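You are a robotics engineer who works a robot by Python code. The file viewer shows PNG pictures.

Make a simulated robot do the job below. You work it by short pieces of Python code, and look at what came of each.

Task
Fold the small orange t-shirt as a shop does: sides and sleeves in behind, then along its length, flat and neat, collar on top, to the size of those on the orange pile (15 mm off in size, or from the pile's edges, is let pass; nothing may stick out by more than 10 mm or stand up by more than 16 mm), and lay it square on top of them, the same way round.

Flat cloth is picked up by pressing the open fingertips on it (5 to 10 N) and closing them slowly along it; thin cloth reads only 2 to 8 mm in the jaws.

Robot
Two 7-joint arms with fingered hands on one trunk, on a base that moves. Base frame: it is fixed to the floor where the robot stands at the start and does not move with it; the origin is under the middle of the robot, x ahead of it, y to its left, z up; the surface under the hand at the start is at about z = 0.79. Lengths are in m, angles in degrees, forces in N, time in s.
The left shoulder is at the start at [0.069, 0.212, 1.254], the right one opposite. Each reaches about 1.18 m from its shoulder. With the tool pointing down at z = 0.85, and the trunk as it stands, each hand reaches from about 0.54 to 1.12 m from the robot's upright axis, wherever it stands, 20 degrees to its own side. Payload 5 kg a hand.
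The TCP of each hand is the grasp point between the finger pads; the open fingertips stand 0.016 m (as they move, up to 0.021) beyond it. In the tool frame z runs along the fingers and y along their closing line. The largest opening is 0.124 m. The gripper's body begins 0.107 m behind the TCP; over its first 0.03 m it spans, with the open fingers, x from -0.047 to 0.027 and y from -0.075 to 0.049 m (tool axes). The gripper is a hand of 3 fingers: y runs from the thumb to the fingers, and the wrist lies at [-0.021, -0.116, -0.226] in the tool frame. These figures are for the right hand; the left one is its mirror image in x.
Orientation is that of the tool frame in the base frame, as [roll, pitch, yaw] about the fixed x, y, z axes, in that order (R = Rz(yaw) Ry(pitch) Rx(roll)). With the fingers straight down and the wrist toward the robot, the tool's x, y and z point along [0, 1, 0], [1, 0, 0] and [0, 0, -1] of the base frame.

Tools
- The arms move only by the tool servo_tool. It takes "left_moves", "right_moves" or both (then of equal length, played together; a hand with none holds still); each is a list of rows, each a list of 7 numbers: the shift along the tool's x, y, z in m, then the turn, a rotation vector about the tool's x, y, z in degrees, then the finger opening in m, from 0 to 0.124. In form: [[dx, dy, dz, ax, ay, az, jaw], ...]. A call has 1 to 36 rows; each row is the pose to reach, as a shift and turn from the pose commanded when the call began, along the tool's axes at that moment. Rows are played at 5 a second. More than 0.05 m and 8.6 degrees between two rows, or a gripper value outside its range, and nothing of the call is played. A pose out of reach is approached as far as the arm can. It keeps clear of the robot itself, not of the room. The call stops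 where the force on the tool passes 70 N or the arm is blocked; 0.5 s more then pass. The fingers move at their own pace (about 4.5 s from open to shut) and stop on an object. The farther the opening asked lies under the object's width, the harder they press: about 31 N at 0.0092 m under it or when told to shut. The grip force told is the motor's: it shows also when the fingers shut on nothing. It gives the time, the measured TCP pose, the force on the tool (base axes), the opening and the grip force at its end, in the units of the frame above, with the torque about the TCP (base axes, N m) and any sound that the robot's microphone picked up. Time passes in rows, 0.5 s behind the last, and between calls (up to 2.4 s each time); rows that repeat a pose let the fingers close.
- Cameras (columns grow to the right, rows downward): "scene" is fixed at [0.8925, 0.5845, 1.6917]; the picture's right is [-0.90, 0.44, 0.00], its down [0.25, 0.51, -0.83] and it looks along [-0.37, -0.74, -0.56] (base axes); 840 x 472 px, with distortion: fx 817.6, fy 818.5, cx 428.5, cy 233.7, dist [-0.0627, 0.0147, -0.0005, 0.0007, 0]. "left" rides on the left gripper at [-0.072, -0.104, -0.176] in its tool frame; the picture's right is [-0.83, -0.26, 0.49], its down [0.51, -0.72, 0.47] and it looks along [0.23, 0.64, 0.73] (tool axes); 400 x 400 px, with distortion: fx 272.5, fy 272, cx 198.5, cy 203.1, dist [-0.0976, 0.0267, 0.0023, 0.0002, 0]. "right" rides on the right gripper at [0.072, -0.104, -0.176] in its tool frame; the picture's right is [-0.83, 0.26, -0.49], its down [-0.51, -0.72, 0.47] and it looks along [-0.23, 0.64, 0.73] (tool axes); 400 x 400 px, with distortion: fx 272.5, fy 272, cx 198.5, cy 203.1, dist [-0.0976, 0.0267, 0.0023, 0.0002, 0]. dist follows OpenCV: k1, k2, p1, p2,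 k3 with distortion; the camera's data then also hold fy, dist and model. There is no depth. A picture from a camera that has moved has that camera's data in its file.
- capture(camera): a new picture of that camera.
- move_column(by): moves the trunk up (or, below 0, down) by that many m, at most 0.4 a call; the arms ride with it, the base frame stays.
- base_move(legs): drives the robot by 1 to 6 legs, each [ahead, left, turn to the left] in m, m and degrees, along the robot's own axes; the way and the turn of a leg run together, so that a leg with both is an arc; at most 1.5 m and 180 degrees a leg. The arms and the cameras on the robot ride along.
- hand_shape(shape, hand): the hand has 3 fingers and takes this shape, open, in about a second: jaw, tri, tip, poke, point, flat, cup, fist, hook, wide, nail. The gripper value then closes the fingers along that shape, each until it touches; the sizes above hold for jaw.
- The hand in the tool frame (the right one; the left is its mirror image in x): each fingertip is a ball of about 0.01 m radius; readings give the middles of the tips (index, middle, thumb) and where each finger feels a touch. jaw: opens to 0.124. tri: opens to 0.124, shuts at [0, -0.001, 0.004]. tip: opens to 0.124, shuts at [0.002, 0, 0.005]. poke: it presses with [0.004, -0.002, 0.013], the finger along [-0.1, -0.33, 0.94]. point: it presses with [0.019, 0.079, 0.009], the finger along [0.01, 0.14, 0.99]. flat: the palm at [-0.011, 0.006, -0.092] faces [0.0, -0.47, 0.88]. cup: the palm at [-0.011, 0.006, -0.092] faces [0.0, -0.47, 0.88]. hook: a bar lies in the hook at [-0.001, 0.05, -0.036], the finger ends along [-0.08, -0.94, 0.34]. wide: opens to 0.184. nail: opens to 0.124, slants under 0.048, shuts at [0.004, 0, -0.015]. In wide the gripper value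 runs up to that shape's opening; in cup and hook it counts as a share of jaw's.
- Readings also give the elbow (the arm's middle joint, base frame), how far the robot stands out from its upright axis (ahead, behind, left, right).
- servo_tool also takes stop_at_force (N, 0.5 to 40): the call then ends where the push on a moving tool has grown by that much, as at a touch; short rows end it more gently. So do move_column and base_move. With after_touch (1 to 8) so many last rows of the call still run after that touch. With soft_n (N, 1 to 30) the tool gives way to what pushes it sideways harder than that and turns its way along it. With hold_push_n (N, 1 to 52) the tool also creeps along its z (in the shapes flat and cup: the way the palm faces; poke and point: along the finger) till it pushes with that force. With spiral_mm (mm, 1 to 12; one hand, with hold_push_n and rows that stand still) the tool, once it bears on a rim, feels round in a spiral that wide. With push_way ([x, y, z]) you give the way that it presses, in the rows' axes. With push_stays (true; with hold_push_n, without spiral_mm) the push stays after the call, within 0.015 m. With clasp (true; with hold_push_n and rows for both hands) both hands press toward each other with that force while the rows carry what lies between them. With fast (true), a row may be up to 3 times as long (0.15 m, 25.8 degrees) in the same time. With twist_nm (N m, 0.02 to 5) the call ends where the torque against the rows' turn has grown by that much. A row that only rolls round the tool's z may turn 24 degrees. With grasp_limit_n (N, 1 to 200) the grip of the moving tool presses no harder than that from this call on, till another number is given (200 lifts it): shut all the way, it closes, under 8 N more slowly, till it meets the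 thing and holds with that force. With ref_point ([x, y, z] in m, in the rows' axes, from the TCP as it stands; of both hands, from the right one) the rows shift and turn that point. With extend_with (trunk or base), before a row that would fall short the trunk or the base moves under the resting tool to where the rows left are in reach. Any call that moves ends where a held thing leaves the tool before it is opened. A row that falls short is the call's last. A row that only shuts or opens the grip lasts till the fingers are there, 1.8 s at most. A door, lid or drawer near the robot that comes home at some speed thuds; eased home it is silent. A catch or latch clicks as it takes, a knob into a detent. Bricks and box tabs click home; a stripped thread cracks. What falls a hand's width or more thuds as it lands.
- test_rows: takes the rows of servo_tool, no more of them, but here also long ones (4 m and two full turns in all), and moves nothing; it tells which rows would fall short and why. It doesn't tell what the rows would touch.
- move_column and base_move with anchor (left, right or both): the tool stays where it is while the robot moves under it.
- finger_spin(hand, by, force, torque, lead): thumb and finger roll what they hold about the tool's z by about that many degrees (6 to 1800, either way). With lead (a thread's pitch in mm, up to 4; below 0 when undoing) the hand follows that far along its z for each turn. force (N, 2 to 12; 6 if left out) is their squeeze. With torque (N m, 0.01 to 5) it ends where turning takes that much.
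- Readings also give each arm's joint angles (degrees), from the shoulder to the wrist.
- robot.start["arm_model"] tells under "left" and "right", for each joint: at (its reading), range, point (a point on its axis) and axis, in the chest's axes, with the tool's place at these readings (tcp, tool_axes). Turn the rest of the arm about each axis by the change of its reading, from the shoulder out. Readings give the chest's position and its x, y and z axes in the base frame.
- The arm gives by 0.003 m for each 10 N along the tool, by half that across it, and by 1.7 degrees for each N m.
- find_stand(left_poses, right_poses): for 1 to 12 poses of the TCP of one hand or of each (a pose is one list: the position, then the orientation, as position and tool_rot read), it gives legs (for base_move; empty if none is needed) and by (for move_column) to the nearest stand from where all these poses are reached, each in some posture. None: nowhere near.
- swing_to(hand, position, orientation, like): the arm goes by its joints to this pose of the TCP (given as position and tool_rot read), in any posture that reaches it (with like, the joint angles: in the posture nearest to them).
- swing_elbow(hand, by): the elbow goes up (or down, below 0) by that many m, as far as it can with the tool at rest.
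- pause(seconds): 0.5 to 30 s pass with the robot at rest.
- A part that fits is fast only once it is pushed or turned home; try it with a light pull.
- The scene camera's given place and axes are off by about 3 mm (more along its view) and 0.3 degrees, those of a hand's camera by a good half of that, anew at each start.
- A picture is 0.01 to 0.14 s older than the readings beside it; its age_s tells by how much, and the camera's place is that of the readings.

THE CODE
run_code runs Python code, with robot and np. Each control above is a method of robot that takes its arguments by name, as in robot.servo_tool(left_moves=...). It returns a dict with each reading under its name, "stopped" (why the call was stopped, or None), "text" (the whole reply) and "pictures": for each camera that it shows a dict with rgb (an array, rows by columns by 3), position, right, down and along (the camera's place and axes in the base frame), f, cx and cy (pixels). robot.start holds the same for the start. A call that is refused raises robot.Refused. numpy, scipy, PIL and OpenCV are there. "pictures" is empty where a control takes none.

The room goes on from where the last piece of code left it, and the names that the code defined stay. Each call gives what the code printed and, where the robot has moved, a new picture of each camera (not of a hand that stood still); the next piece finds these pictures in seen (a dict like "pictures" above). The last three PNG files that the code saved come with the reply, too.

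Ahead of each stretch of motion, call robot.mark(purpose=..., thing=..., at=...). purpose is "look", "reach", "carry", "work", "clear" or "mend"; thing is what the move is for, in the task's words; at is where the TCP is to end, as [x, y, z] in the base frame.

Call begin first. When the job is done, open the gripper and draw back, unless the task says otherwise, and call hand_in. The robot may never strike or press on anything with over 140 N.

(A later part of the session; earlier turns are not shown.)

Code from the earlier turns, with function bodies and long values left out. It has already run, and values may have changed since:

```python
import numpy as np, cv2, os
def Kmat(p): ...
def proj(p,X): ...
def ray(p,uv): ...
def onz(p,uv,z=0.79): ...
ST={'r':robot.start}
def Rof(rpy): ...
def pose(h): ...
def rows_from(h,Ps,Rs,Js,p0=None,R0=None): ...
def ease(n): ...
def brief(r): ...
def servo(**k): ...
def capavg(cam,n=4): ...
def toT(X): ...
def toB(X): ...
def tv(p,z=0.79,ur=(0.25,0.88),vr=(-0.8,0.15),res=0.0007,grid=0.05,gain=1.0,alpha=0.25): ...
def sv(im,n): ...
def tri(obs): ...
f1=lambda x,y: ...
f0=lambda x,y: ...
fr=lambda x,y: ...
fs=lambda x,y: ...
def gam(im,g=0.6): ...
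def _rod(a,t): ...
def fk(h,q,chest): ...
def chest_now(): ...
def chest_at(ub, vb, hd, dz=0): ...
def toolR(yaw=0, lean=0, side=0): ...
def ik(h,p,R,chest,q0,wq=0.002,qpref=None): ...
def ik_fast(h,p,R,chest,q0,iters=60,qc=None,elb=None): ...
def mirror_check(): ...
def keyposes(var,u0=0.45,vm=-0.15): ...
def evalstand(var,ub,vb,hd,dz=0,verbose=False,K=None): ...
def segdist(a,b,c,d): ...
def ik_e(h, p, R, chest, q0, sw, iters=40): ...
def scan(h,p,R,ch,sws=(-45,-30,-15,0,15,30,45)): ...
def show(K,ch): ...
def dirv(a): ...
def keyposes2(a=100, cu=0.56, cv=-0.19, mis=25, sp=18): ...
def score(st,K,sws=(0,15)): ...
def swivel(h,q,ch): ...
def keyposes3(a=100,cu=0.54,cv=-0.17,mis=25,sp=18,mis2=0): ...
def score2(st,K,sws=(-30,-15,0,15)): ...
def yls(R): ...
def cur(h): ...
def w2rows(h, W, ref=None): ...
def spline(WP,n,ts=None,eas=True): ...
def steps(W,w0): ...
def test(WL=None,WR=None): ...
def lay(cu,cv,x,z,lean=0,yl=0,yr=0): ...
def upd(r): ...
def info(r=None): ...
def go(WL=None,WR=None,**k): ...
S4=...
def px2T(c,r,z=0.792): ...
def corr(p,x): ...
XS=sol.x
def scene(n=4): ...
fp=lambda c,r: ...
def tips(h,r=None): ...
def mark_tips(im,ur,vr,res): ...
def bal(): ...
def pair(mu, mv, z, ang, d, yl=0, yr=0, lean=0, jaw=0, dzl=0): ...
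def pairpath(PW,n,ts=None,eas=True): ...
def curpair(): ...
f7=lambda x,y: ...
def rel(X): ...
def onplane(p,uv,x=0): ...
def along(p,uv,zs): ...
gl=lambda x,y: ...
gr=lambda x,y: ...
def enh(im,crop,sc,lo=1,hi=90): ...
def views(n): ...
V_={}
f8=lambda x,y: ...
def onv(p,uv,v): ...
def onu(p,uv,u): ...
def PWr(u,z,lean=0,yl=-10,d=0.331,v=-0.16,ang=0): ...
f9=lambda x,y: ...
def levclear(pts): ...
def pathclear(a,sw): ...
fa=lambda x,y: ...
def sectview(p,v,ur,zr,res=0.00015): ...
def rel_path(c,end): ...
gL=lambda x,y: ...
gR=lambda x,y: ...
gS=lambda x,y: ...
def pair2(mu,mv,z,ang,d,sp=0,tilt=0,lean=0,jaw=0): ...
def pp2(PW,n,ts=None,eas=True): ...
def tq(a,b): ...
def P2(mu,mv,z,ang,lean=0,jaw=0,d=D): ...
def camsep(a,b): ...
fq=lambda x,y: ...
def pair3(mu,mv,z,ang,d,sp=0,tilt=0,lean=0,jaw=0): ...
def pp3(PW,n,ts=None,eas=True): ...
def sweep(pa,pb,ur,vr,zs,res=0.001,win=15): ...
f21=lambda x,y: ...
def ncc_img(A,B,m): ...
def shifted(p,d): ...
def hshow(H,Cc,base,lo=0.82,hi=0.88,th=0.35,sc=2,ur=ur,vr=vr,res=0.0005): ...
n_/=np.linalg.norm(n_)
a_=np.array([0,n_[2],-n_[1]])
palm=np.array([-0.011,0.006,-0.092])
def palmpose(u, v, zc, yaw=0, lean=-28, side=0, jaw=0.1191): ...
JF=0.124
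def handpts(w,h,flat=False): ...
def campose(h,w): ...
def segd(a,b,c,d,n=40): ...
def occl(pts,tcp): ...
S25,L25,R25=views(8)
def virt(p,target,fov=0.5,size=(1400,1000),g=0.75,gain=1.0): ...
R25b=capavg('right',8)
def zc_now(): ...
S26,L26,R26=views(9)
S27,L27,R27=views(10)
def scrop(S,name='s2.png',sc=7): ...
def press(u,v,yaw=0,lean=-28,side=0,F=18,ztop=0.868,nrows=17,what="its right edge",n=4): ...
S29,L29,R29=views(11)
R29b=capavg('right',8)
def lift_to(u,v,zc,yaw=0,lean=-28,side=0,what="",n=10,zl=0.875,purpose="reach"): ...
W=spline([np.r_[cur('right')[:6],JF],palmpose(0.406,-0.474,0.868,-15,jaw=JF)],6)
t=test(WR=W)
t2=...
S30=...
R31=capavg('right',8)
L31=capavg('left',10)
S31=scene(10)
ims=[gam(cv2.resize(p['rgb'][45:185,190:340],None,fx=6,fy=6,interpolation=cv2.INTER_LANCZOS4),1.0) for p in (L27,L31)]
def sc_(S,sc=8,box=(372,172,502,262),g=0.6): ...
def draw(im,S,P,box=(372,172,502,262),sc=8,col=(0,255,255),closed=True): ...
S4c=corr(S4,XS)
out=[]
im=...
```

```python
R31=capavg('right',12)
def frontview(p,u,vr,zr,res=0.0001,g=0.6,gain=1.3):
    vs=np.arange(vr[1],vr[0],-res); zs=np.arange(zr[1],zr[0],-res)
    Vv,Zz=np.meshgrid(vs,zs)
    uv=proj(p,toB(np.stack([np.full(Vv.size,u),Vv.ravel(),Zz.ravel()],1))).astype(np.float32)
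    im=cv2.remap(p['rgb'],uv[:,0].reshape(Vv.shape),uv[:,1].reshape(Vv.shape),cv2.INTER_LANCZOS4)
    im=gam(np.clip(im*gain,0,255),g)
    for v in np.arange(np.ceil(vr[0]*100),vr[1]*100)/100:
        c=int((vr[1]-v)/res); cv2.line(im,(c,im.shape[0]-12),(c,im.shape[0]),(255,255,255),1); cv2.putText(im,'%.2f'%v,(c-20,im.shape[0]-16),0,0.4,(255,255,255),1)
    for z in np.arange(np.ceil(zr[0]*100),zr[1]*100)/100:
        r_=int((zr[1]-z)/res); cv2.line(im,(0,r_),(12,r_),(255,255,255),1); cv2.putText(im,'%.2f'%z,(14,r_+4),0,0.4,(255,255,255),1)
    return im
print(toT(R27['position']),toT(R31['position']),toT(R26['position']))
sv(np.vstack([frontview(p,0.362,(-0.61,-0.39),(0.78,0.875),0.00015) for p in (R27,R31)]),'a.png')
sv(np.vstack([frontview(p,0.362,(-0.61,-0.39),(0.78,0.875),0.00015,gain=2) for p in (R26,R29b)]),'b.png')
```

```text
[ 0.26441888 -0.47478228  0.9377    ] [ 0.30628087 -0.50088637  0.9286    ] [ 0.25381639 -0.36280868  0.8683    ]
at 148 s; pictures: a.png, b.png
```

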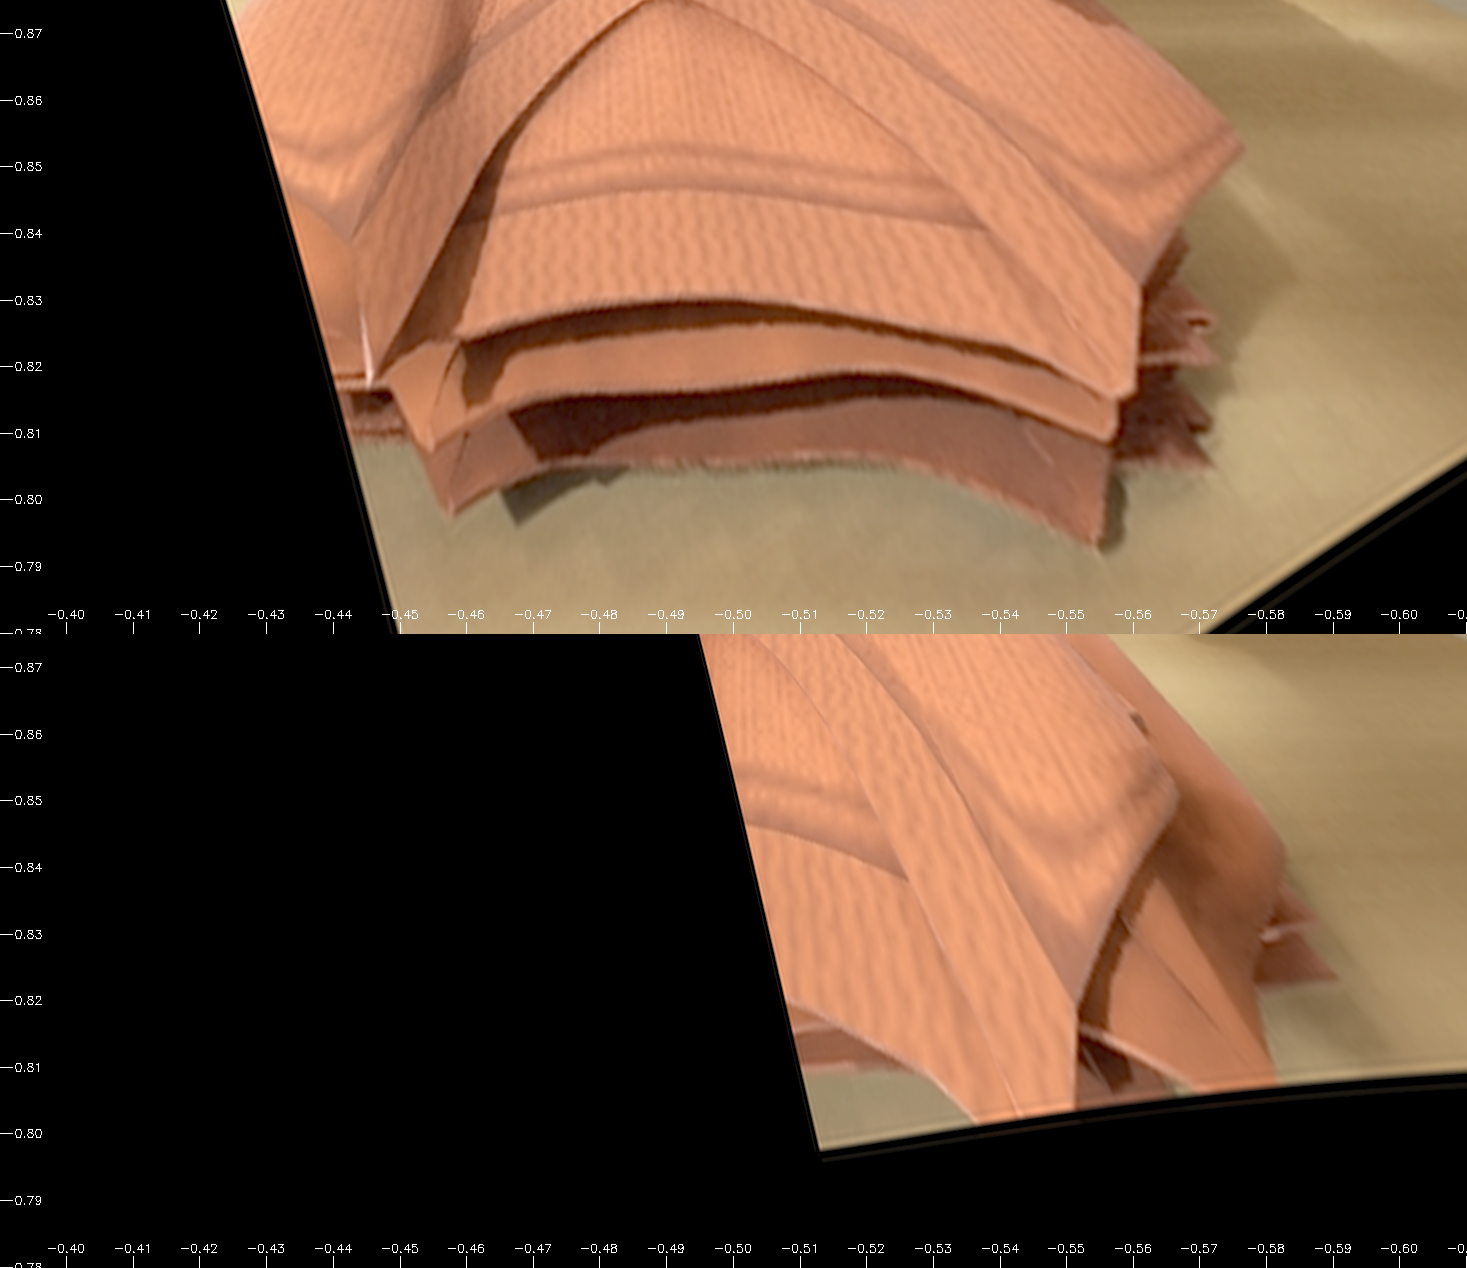

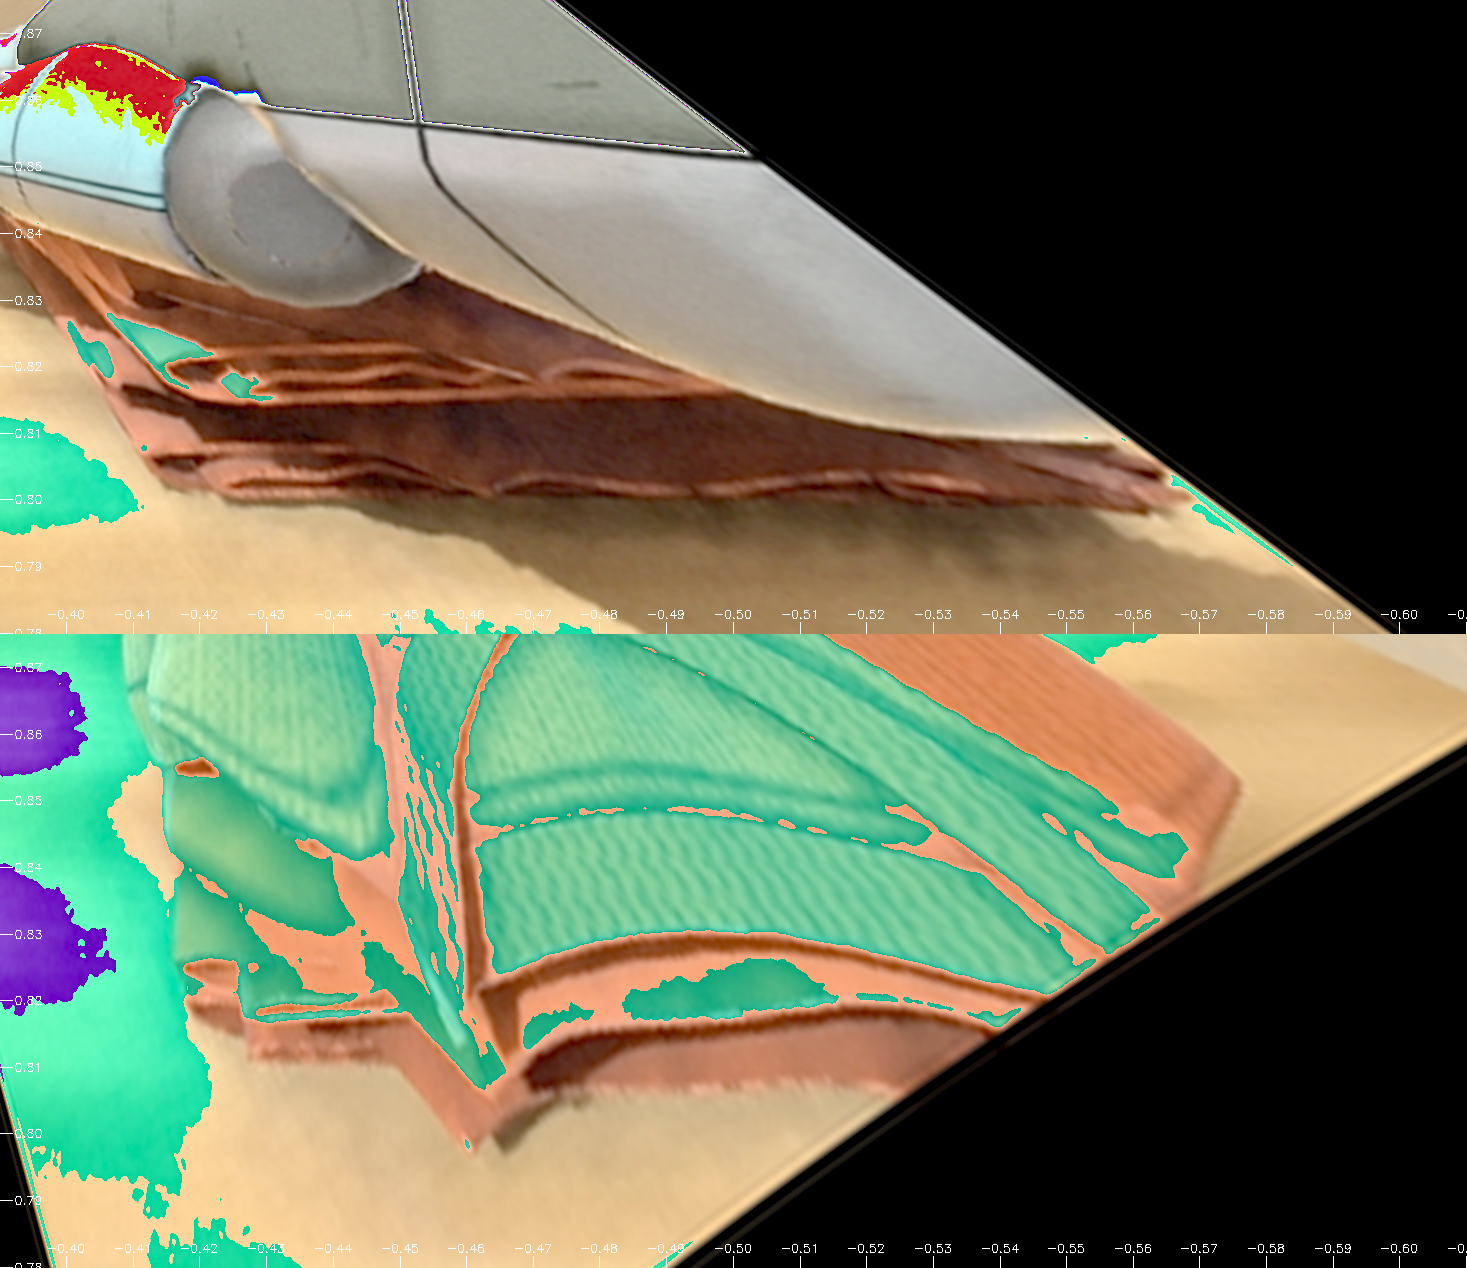

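```python
C8=np.array([[0.36,-0.385,0.80],[0.36,-0.39,0.85],[0.36,-0.61,0.79],[0.36,-0.58,0.86],[0.55,-0.40,0.84],[0.55,-0.58,0.85],[0.34,-0.5,0.80]])
for args in [(0.33,-0.56,0.92,0,-28,0),(0.33,-0.57,0.92,8,-24,0),(0.33,-0.56,0.92,10,-20,0),(0.32,-0.57,0.93,8,-20,0),(0.32,-0.58,0.93,12,-18,0),(0.33,-0.58,0.94,12,-15,0)]:
    w=palmpose(*args); p=campose('right',w); print(args,toT(p['position']).round(3),proj(p,toB(C8)).round().astype(int).tolist(),'min z %.3f'%handpts(w,'right',True)[:,2].min())
    q,err,mg,pts=ik_e('right',toB(w[:3]),toolR(*w[3:6]),chest_now(),ST['r']['right_joint angles'],-10); print('   ',q.round(),mg.min().round())
print(ST['r']['right_joint angles'])
```

```text
(0.33, -0.56, 0.92, 0, -28, 0) [ 0.193 -0.477  0.958] [[-28, 207], [-3, 154], [218, 341], [239, 276], [100, 128], [217, 193], [104, 299]] min z 0.929
    [-40.  36.  27. 127.   0. -21.  47.] 17.0
(0.33, -0.57, 0.92, 8, -24, 0) [ 0.185 -0.506  0.967] [[-1, 184], [20, 137], [213, 334], [234, 269], [126, 123], [235, 192], [103, 276]] min z 0.920
    [-40.  36.  31. 125.  36. -20.  11.] 19.0
(0.33, -0.56, 0.92, 10, -20, 0) [ 0.187 -0.501  0.976] [[22, 181], [43, 137], [223, 332], [246, 272], [144, 119], [251, 190], [119, 273]] min z 0.911
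    [-40.  38.  31. 127.  39. -25.   9.] 17.0
(0.32, -0.57, 0.93, 8, -20, 0) [ 0.179 -0.506  0.986] [[13, 180], [31, 138], [210, 321], [229, 263], [132, 117], [237, 185], [108, 267]] min z 0.921
    [-41.  36.  33. 128.  39. -26.  10.] 16.0
(0.32, -0.58, 0.93, 12, -18, 0) [ 0.177 -0.525  0.991] [[22, 166], [39, 126], [204, 314], [223, 255], [142, 112], [244, 182], [106, 253]] min z 0.916
    [-42.  37.  36. 126.  52. -28.  -3.] 18.0
(0.33, -0.58, 0.94, 12, -15, 0) [ 0.19  -0.524  1.008] [[17, 171], [31, 133], [198, 319], [215, 265], [141, 110], [243, 183], [99, 259]] min z 0.918
    [-41.  39.  37. 127.  51. -32.   1.] 17.0
[-27.5, 43.3, 19.0, 117.0, -15.6, -34.2, 70.9]
at 148 s; pictures: none, as the robot has not moved
```

```python
a=cur('right'); a[6]=JF
b=palmpose(0.33,-0.555,0.925,11,-20,0,jaw=JF); m=palmpose(0.385,-0.595,0.915,-5,-25,0,jaw=JF)
W=spline([a,m,b],10,[0,1,2.4]); t=test(WR=W)
print([round(handpts(w,'right',True)[:,2].min(),3) for w in W], min(np.linalg.norm(handpts(cur('left'),'left')[:,None]-handpts(w,'right',True)[None],axis=2).min() for w in W))
if t.startswith('every'):
    robot.mark(purpose="look", thing="shirt and pile from the collar side, after the pile slid", at=toB(b[:3]).tolist())
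    servo(right_moves=w2rows('right',W)); print(ST['r']['stopped'],cur('right').round(3))
S32,L32,R32=views(13); R32=capavg('right',12)
im,bk,fw=virt(R32,[0.40,-0.495,0.825],0.55,size=(1500,1000),gain=1.25); sv(im,'v.png')
```

```text
every row is in reach
right fingertips at the last pose, as now bent (base frame): [[0.3, -0.606, 0.92], [0.311, -0.638, 0.919], [0.247, -0.566, 0.929]]
[np.float64(0.905), np.float64(0.909), np.float64(0.914), np.float64(0.917), np.float64(0.918), np.float64(0.918), np.float64(0.918), np.float64(0.918), np.float64(0.917), np.float64(0.916)] 0.2832982112064407
None [  0.356  -0.538   0.852  11.236 -19.9    -0.106   0.   ]
at 150 s; pictures: scene, right, h.png, v.png
```

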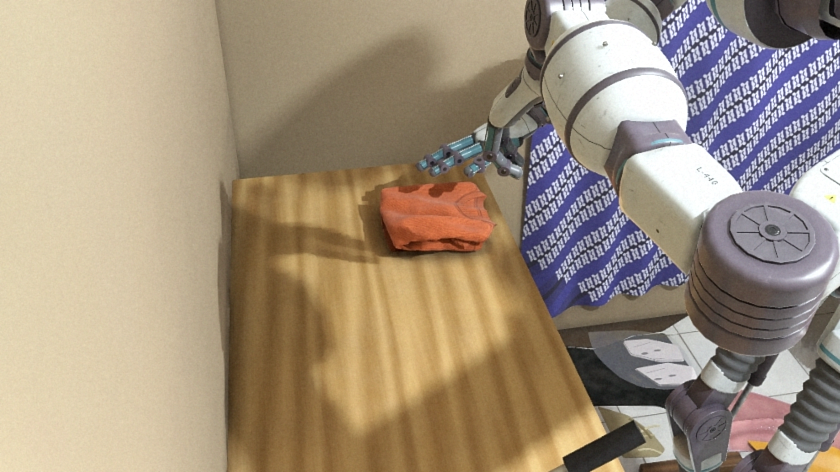

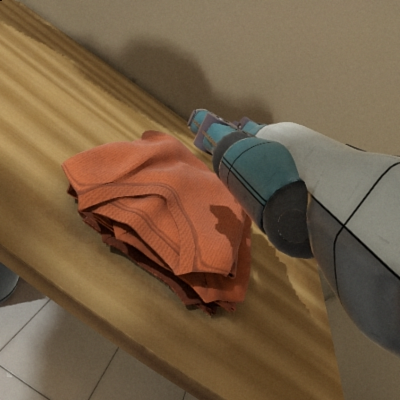

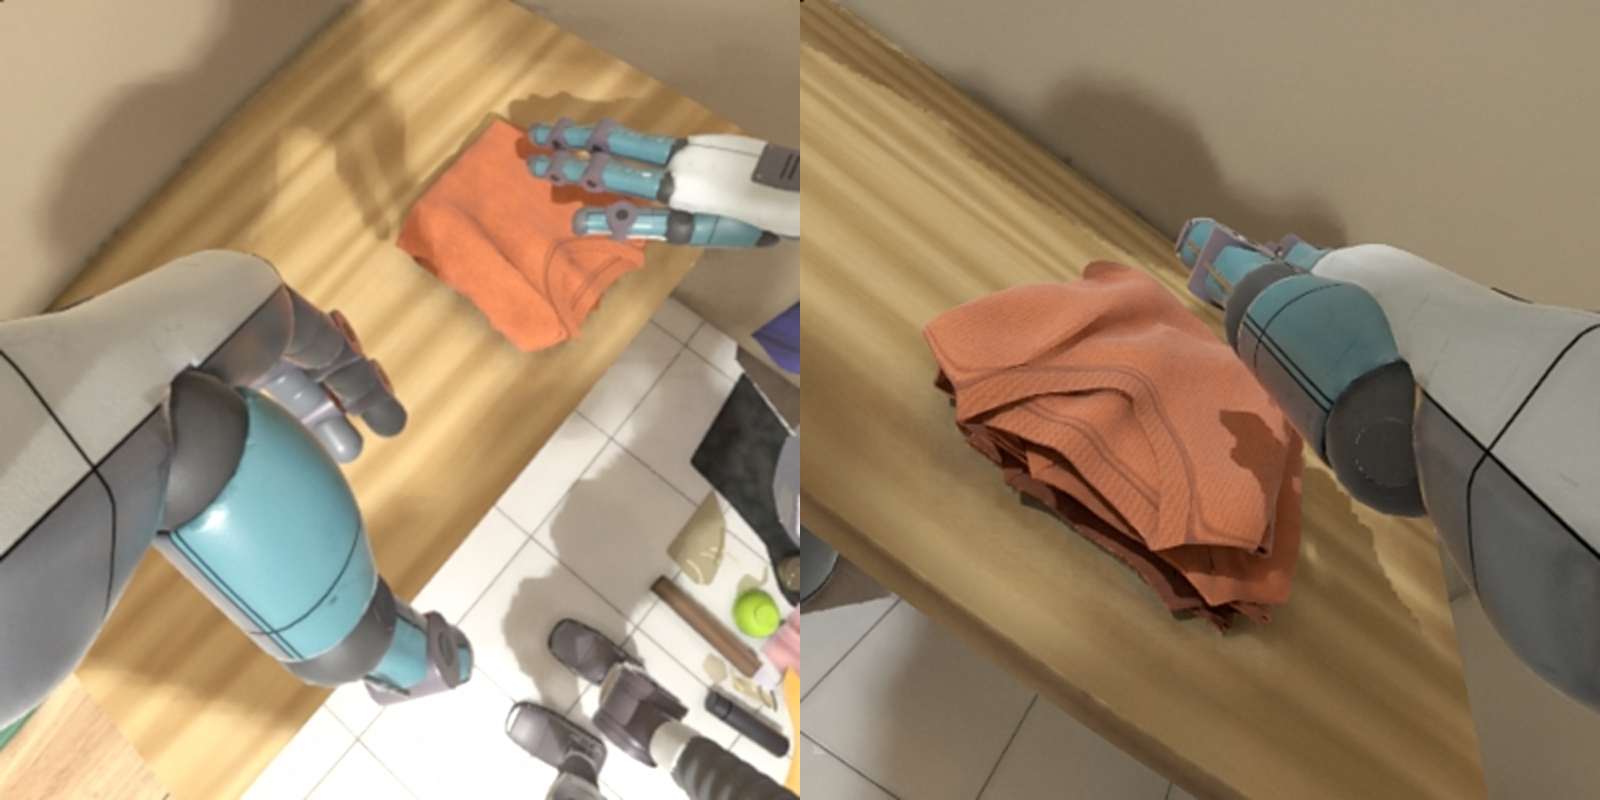

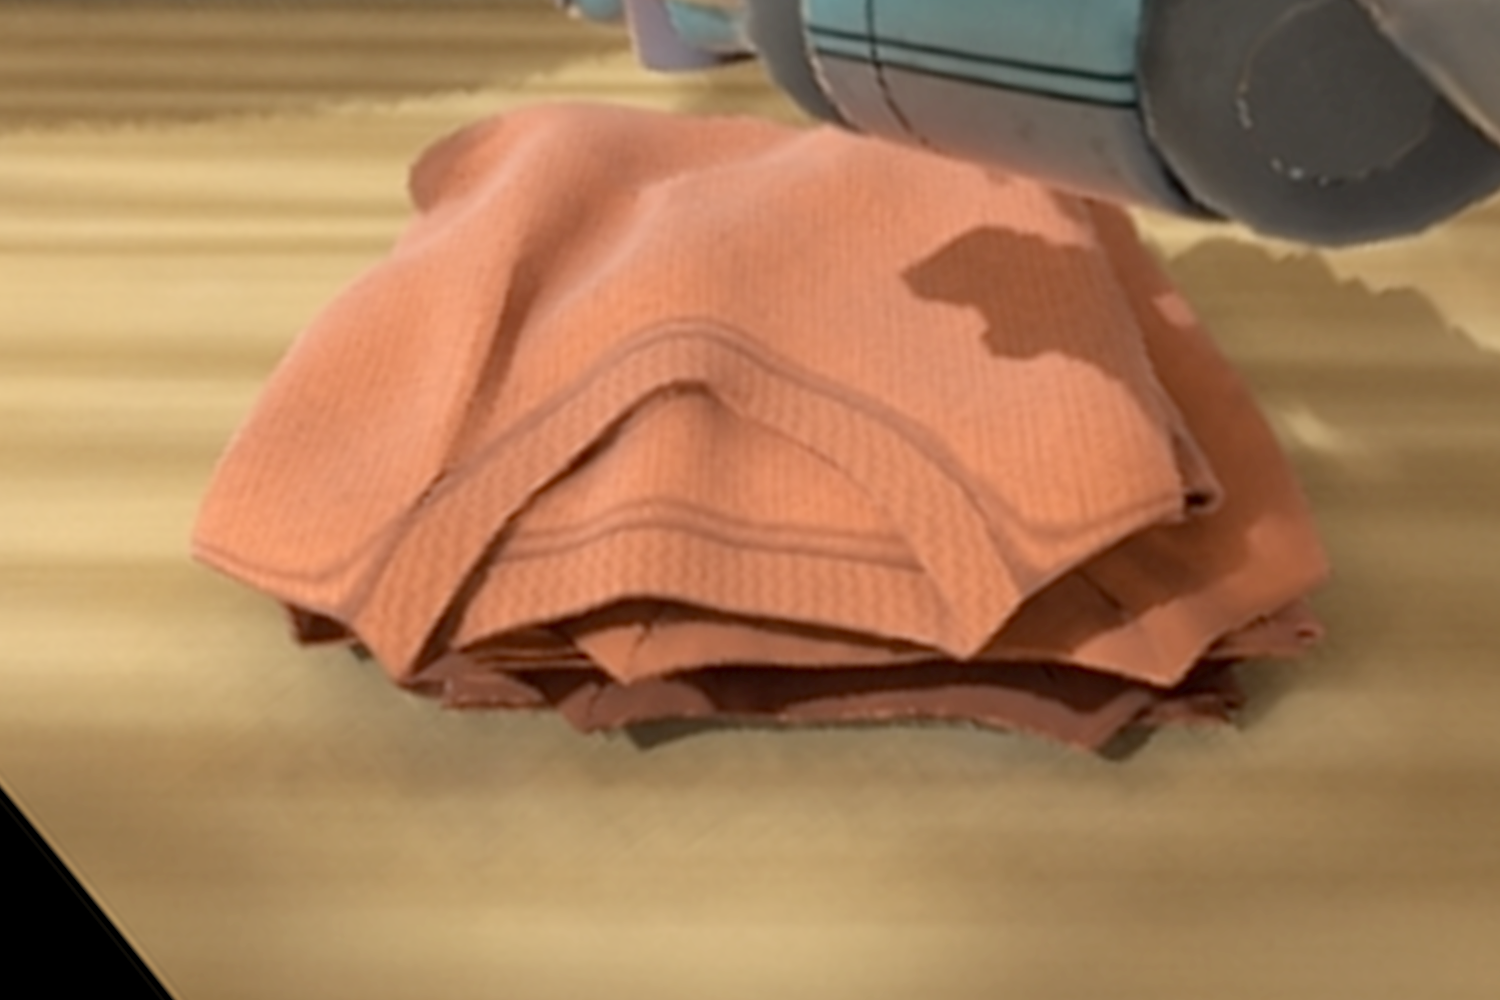

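```python
im32,bk32,fw32=virt(R32,[0.40,-0.495,0.825],0.55,size=(1500,1000),gain=1.25)
im27,bk27,fw27=virt(R27,[0.42,-0.48,0.835],0.6,gain=1.2)
im29,bk29,fw29=virt(R29b,[0.42,-0.48,0.835],0.6,gain=1.2)
im25,bk25,fw25=virt(R25b,[0.39,-0.465,0.835],0.5,gain=1.2)
def T3(obs):
    X,e=tri([(p,bk(*xy)) for p,bk,xy in obs]); return toT(X).round(4),np.round(e,1)
def OZ(p,bk,xy,z):
    d=ray(p,bk(*xy))[0]; o=np.array(p['position']); return toT(o+d*(z-o[2])/d[2]).round(4)
print('before top pile L tip',T3([(R27,bk27,(521,922)),(R29b,bk29,(748,891)),(R25b,bk25,(828,732))]))
print('before bot pile L tip',T3([(R27,bk27,(550,968)),(R29b,bk29,(728,932)),(R25b,bk25,(795,786))]))
print('before shirt L tip',T3([(R27,bk27,(441,876)),(R29b,bk29,(722,867))]))
for z in (0.812,0.816,0.82):
    print(z,'top pile: before',OZ(R27,bk27,(521,922),z),OZ(R27,bk27,(1297,895),z),'now',OZ(R32,bk32,(628,685),z),OZ(R32,bk32,(1170,686),z))
for z in (0.795,0.80):
    print(z,'bot pile: before',OZ(R27,bk27,(550,968),z),OZ(R27,bk27,(1245,970),z),'now',OZ(R32,bk32,(590,738),z),OZ(R32,bk32,(1105,755),z))
for z in (0.825,0.83,0.835):
    print(z,'shirt: before',OZ(R27,bk27,(441,876),z),OZ(R27,bk27,(1320,862),z),'now',OZ(R32,bk32,(400,686),z),OZ(R32,bk32,(965,657),z))
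# shirt corners from right + left camera
L32b=capavg('left',10)
imL,bkL,fwL=virt(L31,[0.45,-0.49,0.84],0.28,size=(1100,1000),g=1.0); sv(imL,'a.png')
im,_,_=virt(R32,[0.37,-0.43,0.815],0.22,size=(1400,900),g=0.5,gain=1.4); sv(im,'b.png')
```

```text
before top pile L tip (array([ 0.3492, -0.4573,  0.8249]), array([0.1, 0.3, 0.2]))
before bot pile L tip (array([ 0.3569, -0.4585,  0.8052]), array([0.3, 0.8, 0.5]))
before shirt L tip (array([ 0.3438, -0.4509,  0.8396]), array([0.3, 0.2]))
0.812 top pile: before [ 0.3588 -0.4553  0.812 ] [ 0.3596 -0.5552  0.812 ] now [ 0.3619 -0.4736  0.812 ] [ 0.3626 -0.5701  0.812 ]
0.816 top pile: before [ 0.3558 -0.4559  0.816 ] [ 0.3565 -0.5526  0.816 ] now [ 0.3578 -0.4742  0.816 ] [ 0.3584 -0.5684  0.816 ]
0.82 top pile: before [ 0.3528 -0.4566  0.82  ] [ 0.3535 -0.5501  0.82  ] now [ 0.3537 -0.4747  0.82  ] [ 0.3543 -0.5666  0.82  ]
0.795 bot pile: before [ 0.364  -0.4574  0.795 ] [ 0.3605 -0.5532  0.795 ] now [ 0.3652 -0.4653  0.795 ] [ 0.3618 -0.561   0.795 ]
0.8 bot pile: before [ 0.3605 -0.458   0.8   ] [ 0.3571 -0.5504  0.8   ] now [ 0.3604 -0.4662  0.8   ] [ 0.3572 -0.5593  0.8   ]
0.825 shirt: before [ 0.3558 -0.4473  0.825 ] [ 0.3543 -0.5518  0.825 ] now [ 0.3479 -0.438   0.825 ] [ 0.3558 -0.5316  0.825 ]
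0.83 shirt: before [ 0.3517 -0.4485  0.83  ] [ 0.3503 -0.5484  0.83  ] now [ 0.3428 -0.4398  0.83  ] [ 0.3504 -0.5305  0.83  ]
0.835 shirt: before [ 0.3477 -0.4497  0.835 ] [ 0.3463 -0.545   0.835 ] now [ 0.3376 -0.4417  0.835 ] [ 0.345  -0.5294  0.835 ]
at 150 s; pictures: a.png, b.png
```

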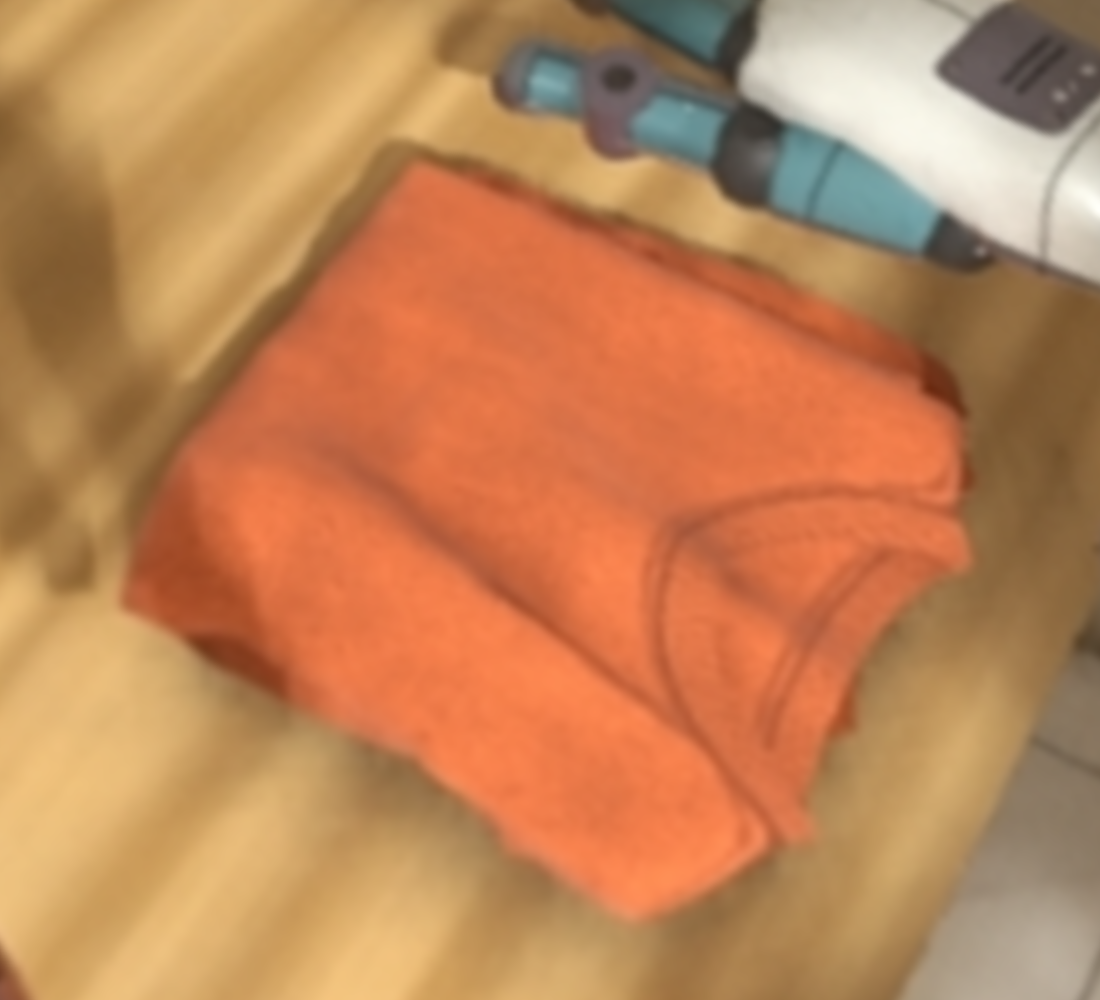

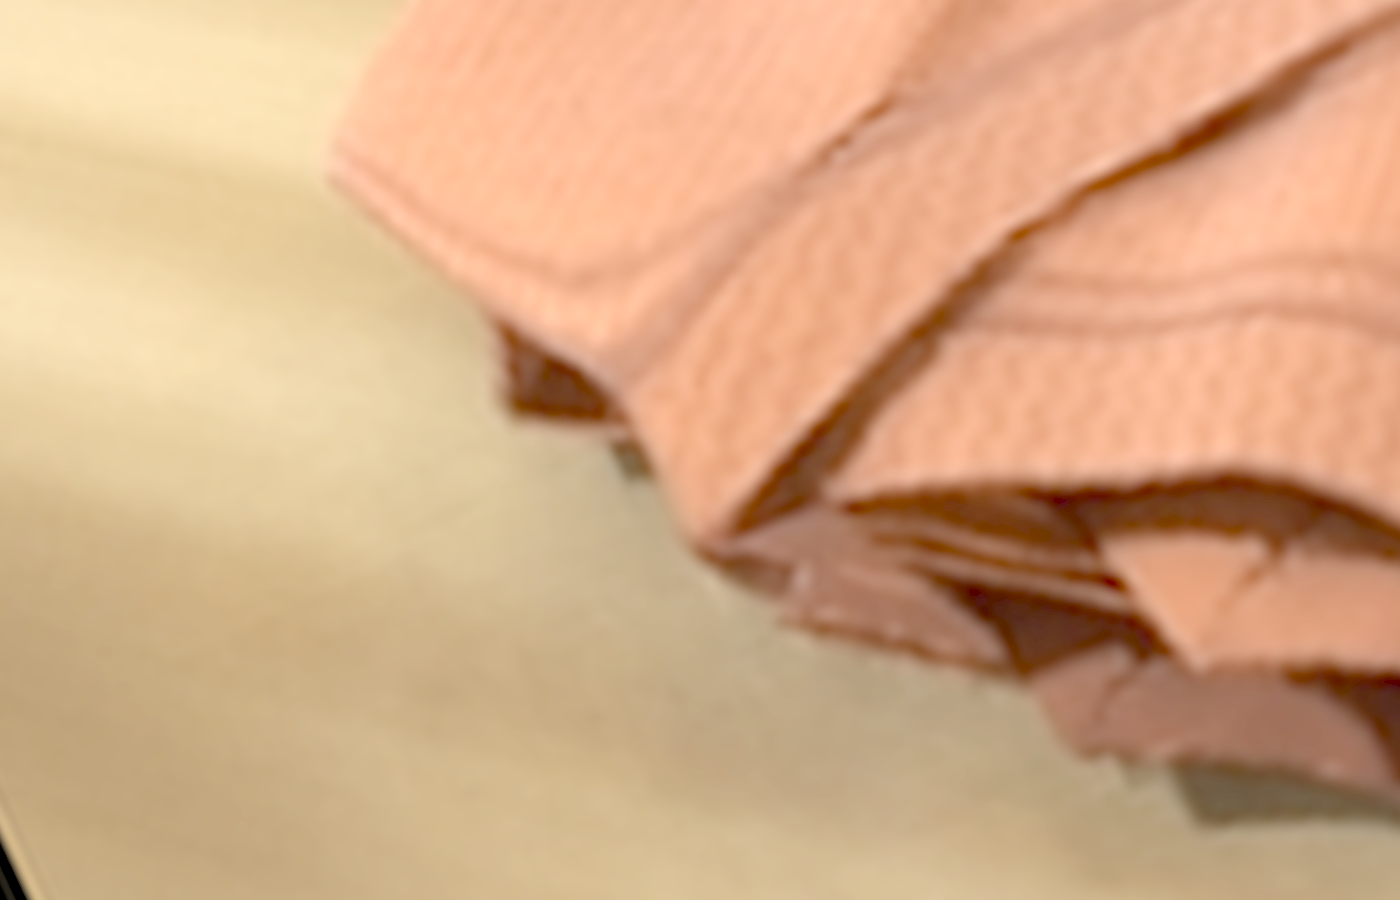

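```python
imS,bkS,fwS=virt(S31,[0.45,-0.49,0.835],0.085,size=(1500,1000),g=0.7); 
im31,bk31,fw31=virt(R31,[0.40,-0.545,0.845],0.75,size=(1400,1100),gain=1.2)
sv(imS,'a.png'); sv(im31,'b.png')
print('L shoulder corner',T3([(R32,bk32,(193,553)),(L31,bkL,(636,920))]))
print('L collar tip',T3([(R32,bk32,(400,686)),(L31,bkL,(812,842))]))
print('R collar tip',T3([(R32,bk32,(965,657)),(L31,bkL,(972,568))]))
print('collar seam bottom',T3([(R32,bk32,(690,325)),(L31,bkL,(672,528))]))
print('R shoulder corner',T3([(R32,bk32,(1184,515)),(L31,bkL,(962,425))]))
```

```text
L shoulder corner (array([ 0.3715, -0.3966,  0.8328]), array([1.6, 0.7]))
L collar tip (array([ 0.3419, -0.4391,  0.8299]), array([1.5, 0.6]))
R collar tip (array([ 0.337 , -0.5277,  0.8424]), array([0.1, 0.1]))
collar seam bottom (array([ 0.4099, -0.4856,  0.8598]), array([2.5, 1.3]))
R shoulder corner (array([ 0.3573, -0.5629,  0.8536]), array([0.7, 0.3]))
at 150 s; pictures: a.png, b.png
```

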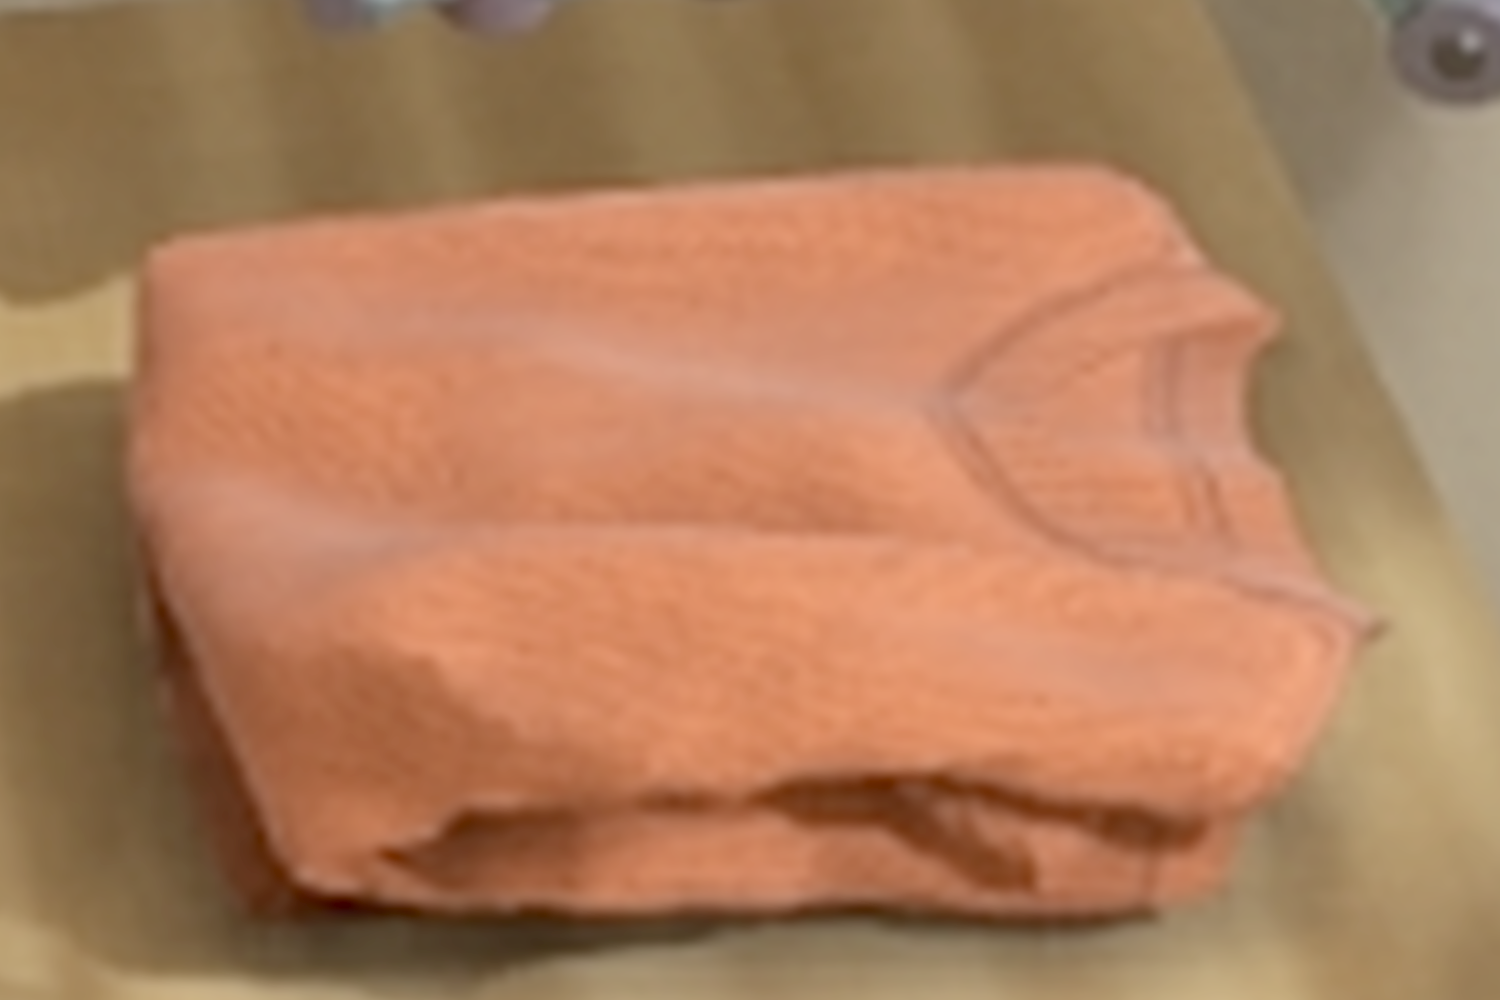

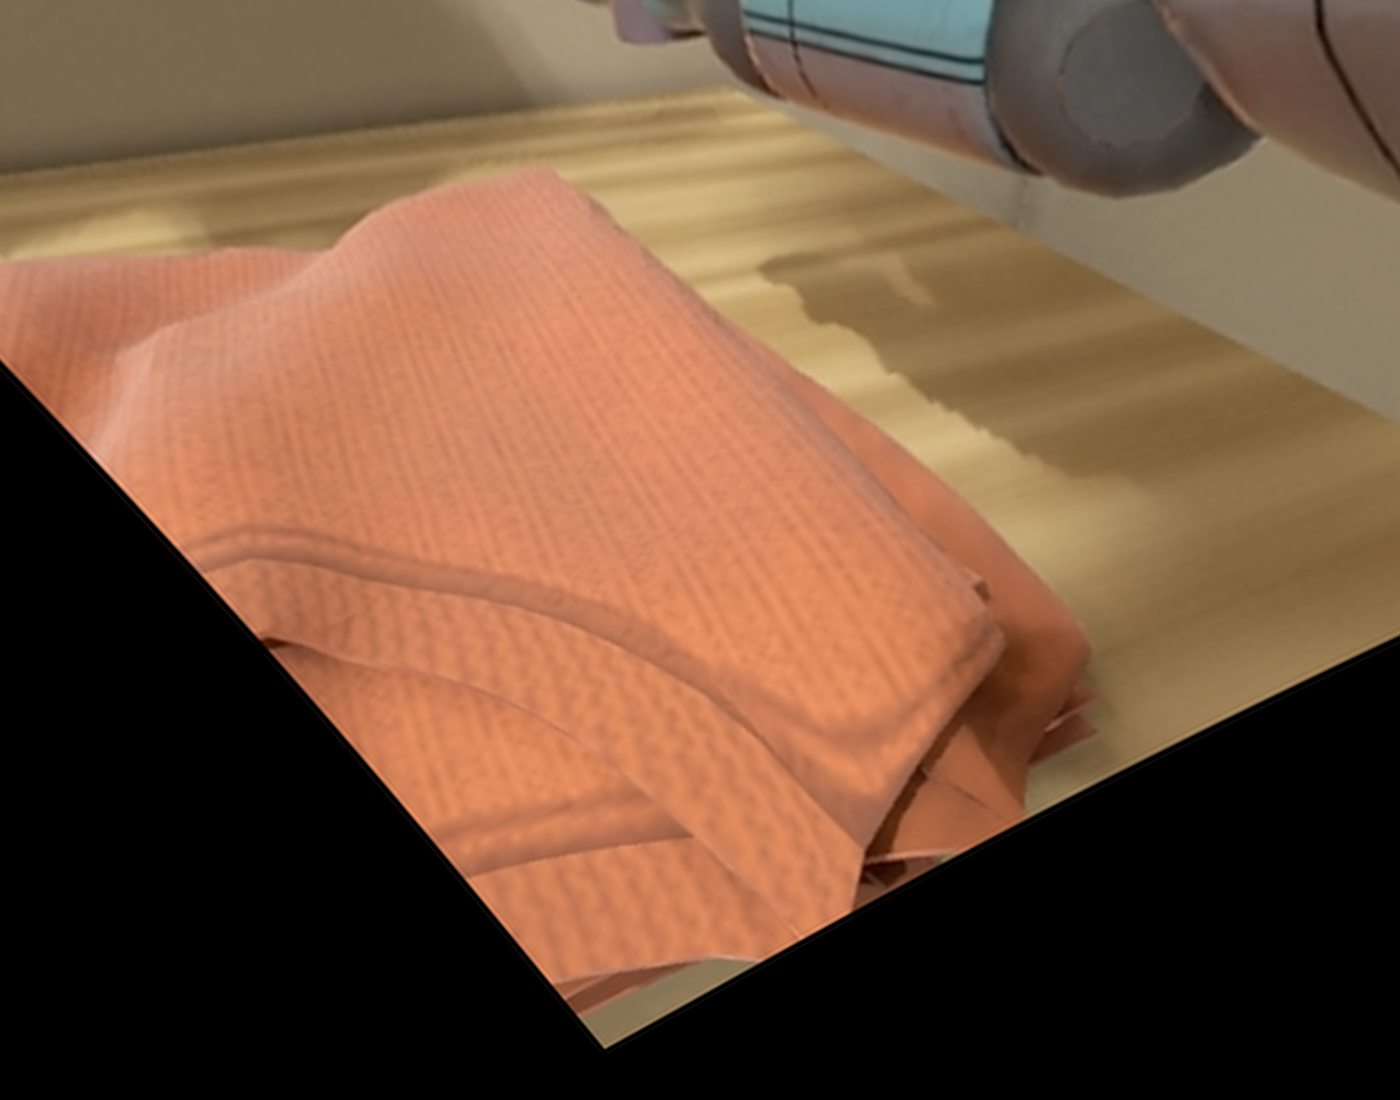

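```python
st=V_[12]['st']; p31=np.array(st['right_position']); R_31=Rof(st['right_tool_rot'])
sx=lambda x,y:np.array([336+(x+0.5)/7-0.5,151+(y+0.5)/7-0.5])
for nm,l,s in [('tip',(522,73),(447,92)),('IP',(617,100),(547,75)),('MCP',(748,157),(697,55)),('base',(955,240),(903,20))]:
    X,e=tri([(L31,bkL(*l)),(S31,sx(*s))]); d=R_31.inv().apply(X-p31)-palm
    print(nm,toT(X).round(4),np.round(e,1),'x %.3f along %.3f normal %.3f'%(d[0],d@a_,d@n_))
print(toT(tips('right',st)).round(4))
print('hem R corner',[OZ(R32,bk32,(1220,497),z) for z in (0.835,0.845)], T3([(R32,bk32,(1218,490)),(R31,bk31,(985,585))]))
print('R shoulder',T3([(R32,bk32,(1184,515)),(R31,bk31,(1003,645))]))
print('collar seam',T3([(R32,bk32,(690,327)),(R31,bk31,(268,537))]))
print('far right corner',T3([(L31,bkL,(418,162)),(S31,bkS,(152,255))]), T3([(L31,bkL,(418,162)),(R31,bk31,(550,170))]))
print('far left corner',T3([(L31,bkL,(124,603)),(S31,bkS,(298,885))]))
print('L shoulder',T3([(R32,bk32,(193,553)),(S31,bkS,(1245,812))]))
print('hem L corner',T3([(R32,bk32,(298,640)),(S31,bkS,(1222,895))]))
```

```text
tip [ 0.509  -0.5773  0.9006] [0.5 0.5] x 0.062 along 0.078 normal 0.006
IP [ 0.4801 -0.5813  0.9009] [0.6 0.6] x 0.051 along 0.051 normal 0.006
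MCP [ 0.4376 -0.5784  0.9041] [0.5 0.4] x 0.043 along 0.009 normal 0.003
base [ 0.377  -0.5783  0.9078] [0.6 0.5] x 0.027 along -0.049 normal -0.001
[[ 0.549  -0.6236  0.906 ]
 [ 0.5536 -0.6569  0.9062]
 [ 0.5031 -0.5755  0.9062]]
hem R corner [array([ 0.3882, -0.5811,  0.835 ]), array([ 0.3745, -0.5754,  0.845 ])] (array([ 0.375 , -0.5751,  0.8465]), array([0.4, 0.8]))
R shoulder (array([ 0.3609, -0.565 ,  0.8519]), array([0.7, 1.6]))
collar seam (array([ 0.4328, -0.4858,  0.8438]), array([3.5, 8.1]))
far right corner (array([ 0.5455, -0.5734,  0.8475]), array([0.1, 0.1])) (array([ 0.5418, -0.5692,  0.855 ]), array([0.6, 1.1]))
far left corner (array([ 0.5444, -0.4095,  0.8204]), array([0.2, 0.2]))
L shoulder (array([ 0.3826, -0.3923,  0.8252]), array([0.3, 0.1]))
hem L corner (array([ 0.3842, -0.4052,  0.8002]), array([1.7, 0.9]))
at 150 s; pictures: none, as the robot has not moved
```

```python
a=cur('right'); a[6]=JF
m=palmpose(0.405,-0.586,0.902,-10,-26.5,0,jaw=JF); m2=palmpose(0.425,-0.593,0.878,-15,jaw=JF); b=palmpose(0.425,-0.593,0.849,-15,jaw=JF)
W=spline([a,m,m2,b],15,[0,1.6,2.4,3.4]); t=test(WR=W)
print([round(handpts(w,'right',True)[:,2].min(),3) for w in W])
if t.startswith('every'):
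    robot.mark(purpose="mend", thing="orange t-shirt: press its right edge and slide it back square on the pile", at=toB(b[:3]).tolist())
    r=servo(right_moves=w2rows('right',W)); print(r['stopped'],zc_now().round(4),r['right_force'],r['right_ft_torque'])
    F0=np.array(r['right_force']); 
    if not r['stopped'] and abs(F0[2])<4:
        r=servo(right_moves=[[0,0,0,0,0,0,JF]]*9,hold_push_n=6); print(r['stopped'],zc_now().round(4),r['right_force'],r['right_ft_torque'])
S33,L33,R33=views(14); scrop(S33); R33=capavg('right',8)
im,_,_=virt(R33,[0.37,-0.55,0.83],0.9,gain=1.6); sv(im,'v.png')
```

```text
every row is in reach
right fingertips at the last pose, as now bent (base frame): [[0.374, -0.728, 0.862], [0.369, -0.762, 0.862], [0.343, -0.669, 0.862]]
[np.float64(0.917), np.float64(0.918), np.float64(0.918), np.float64(0.917), np.float64(0.915), np.float64(0.912), np.float64(0.908), np.float64(0.903), np.float64(0.895), np.float64(0.887), np.float64(0.88), np.float64(0.873), np.float64(0.867), np.float64(0.862), np.float64(0.858)]
None [ 0.4245 -0.5932  0.8488] [-0.7, -0.5, -0.2] [0.04, -0.11, 0.13]
None [ 0.4242 -0.5926  0.8389] [-0.7, -0.6, 5.3] [0.26, -0.08, 0.15]
at 155 s; pictures: scene, right, h.png, s2.png, v.png
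```

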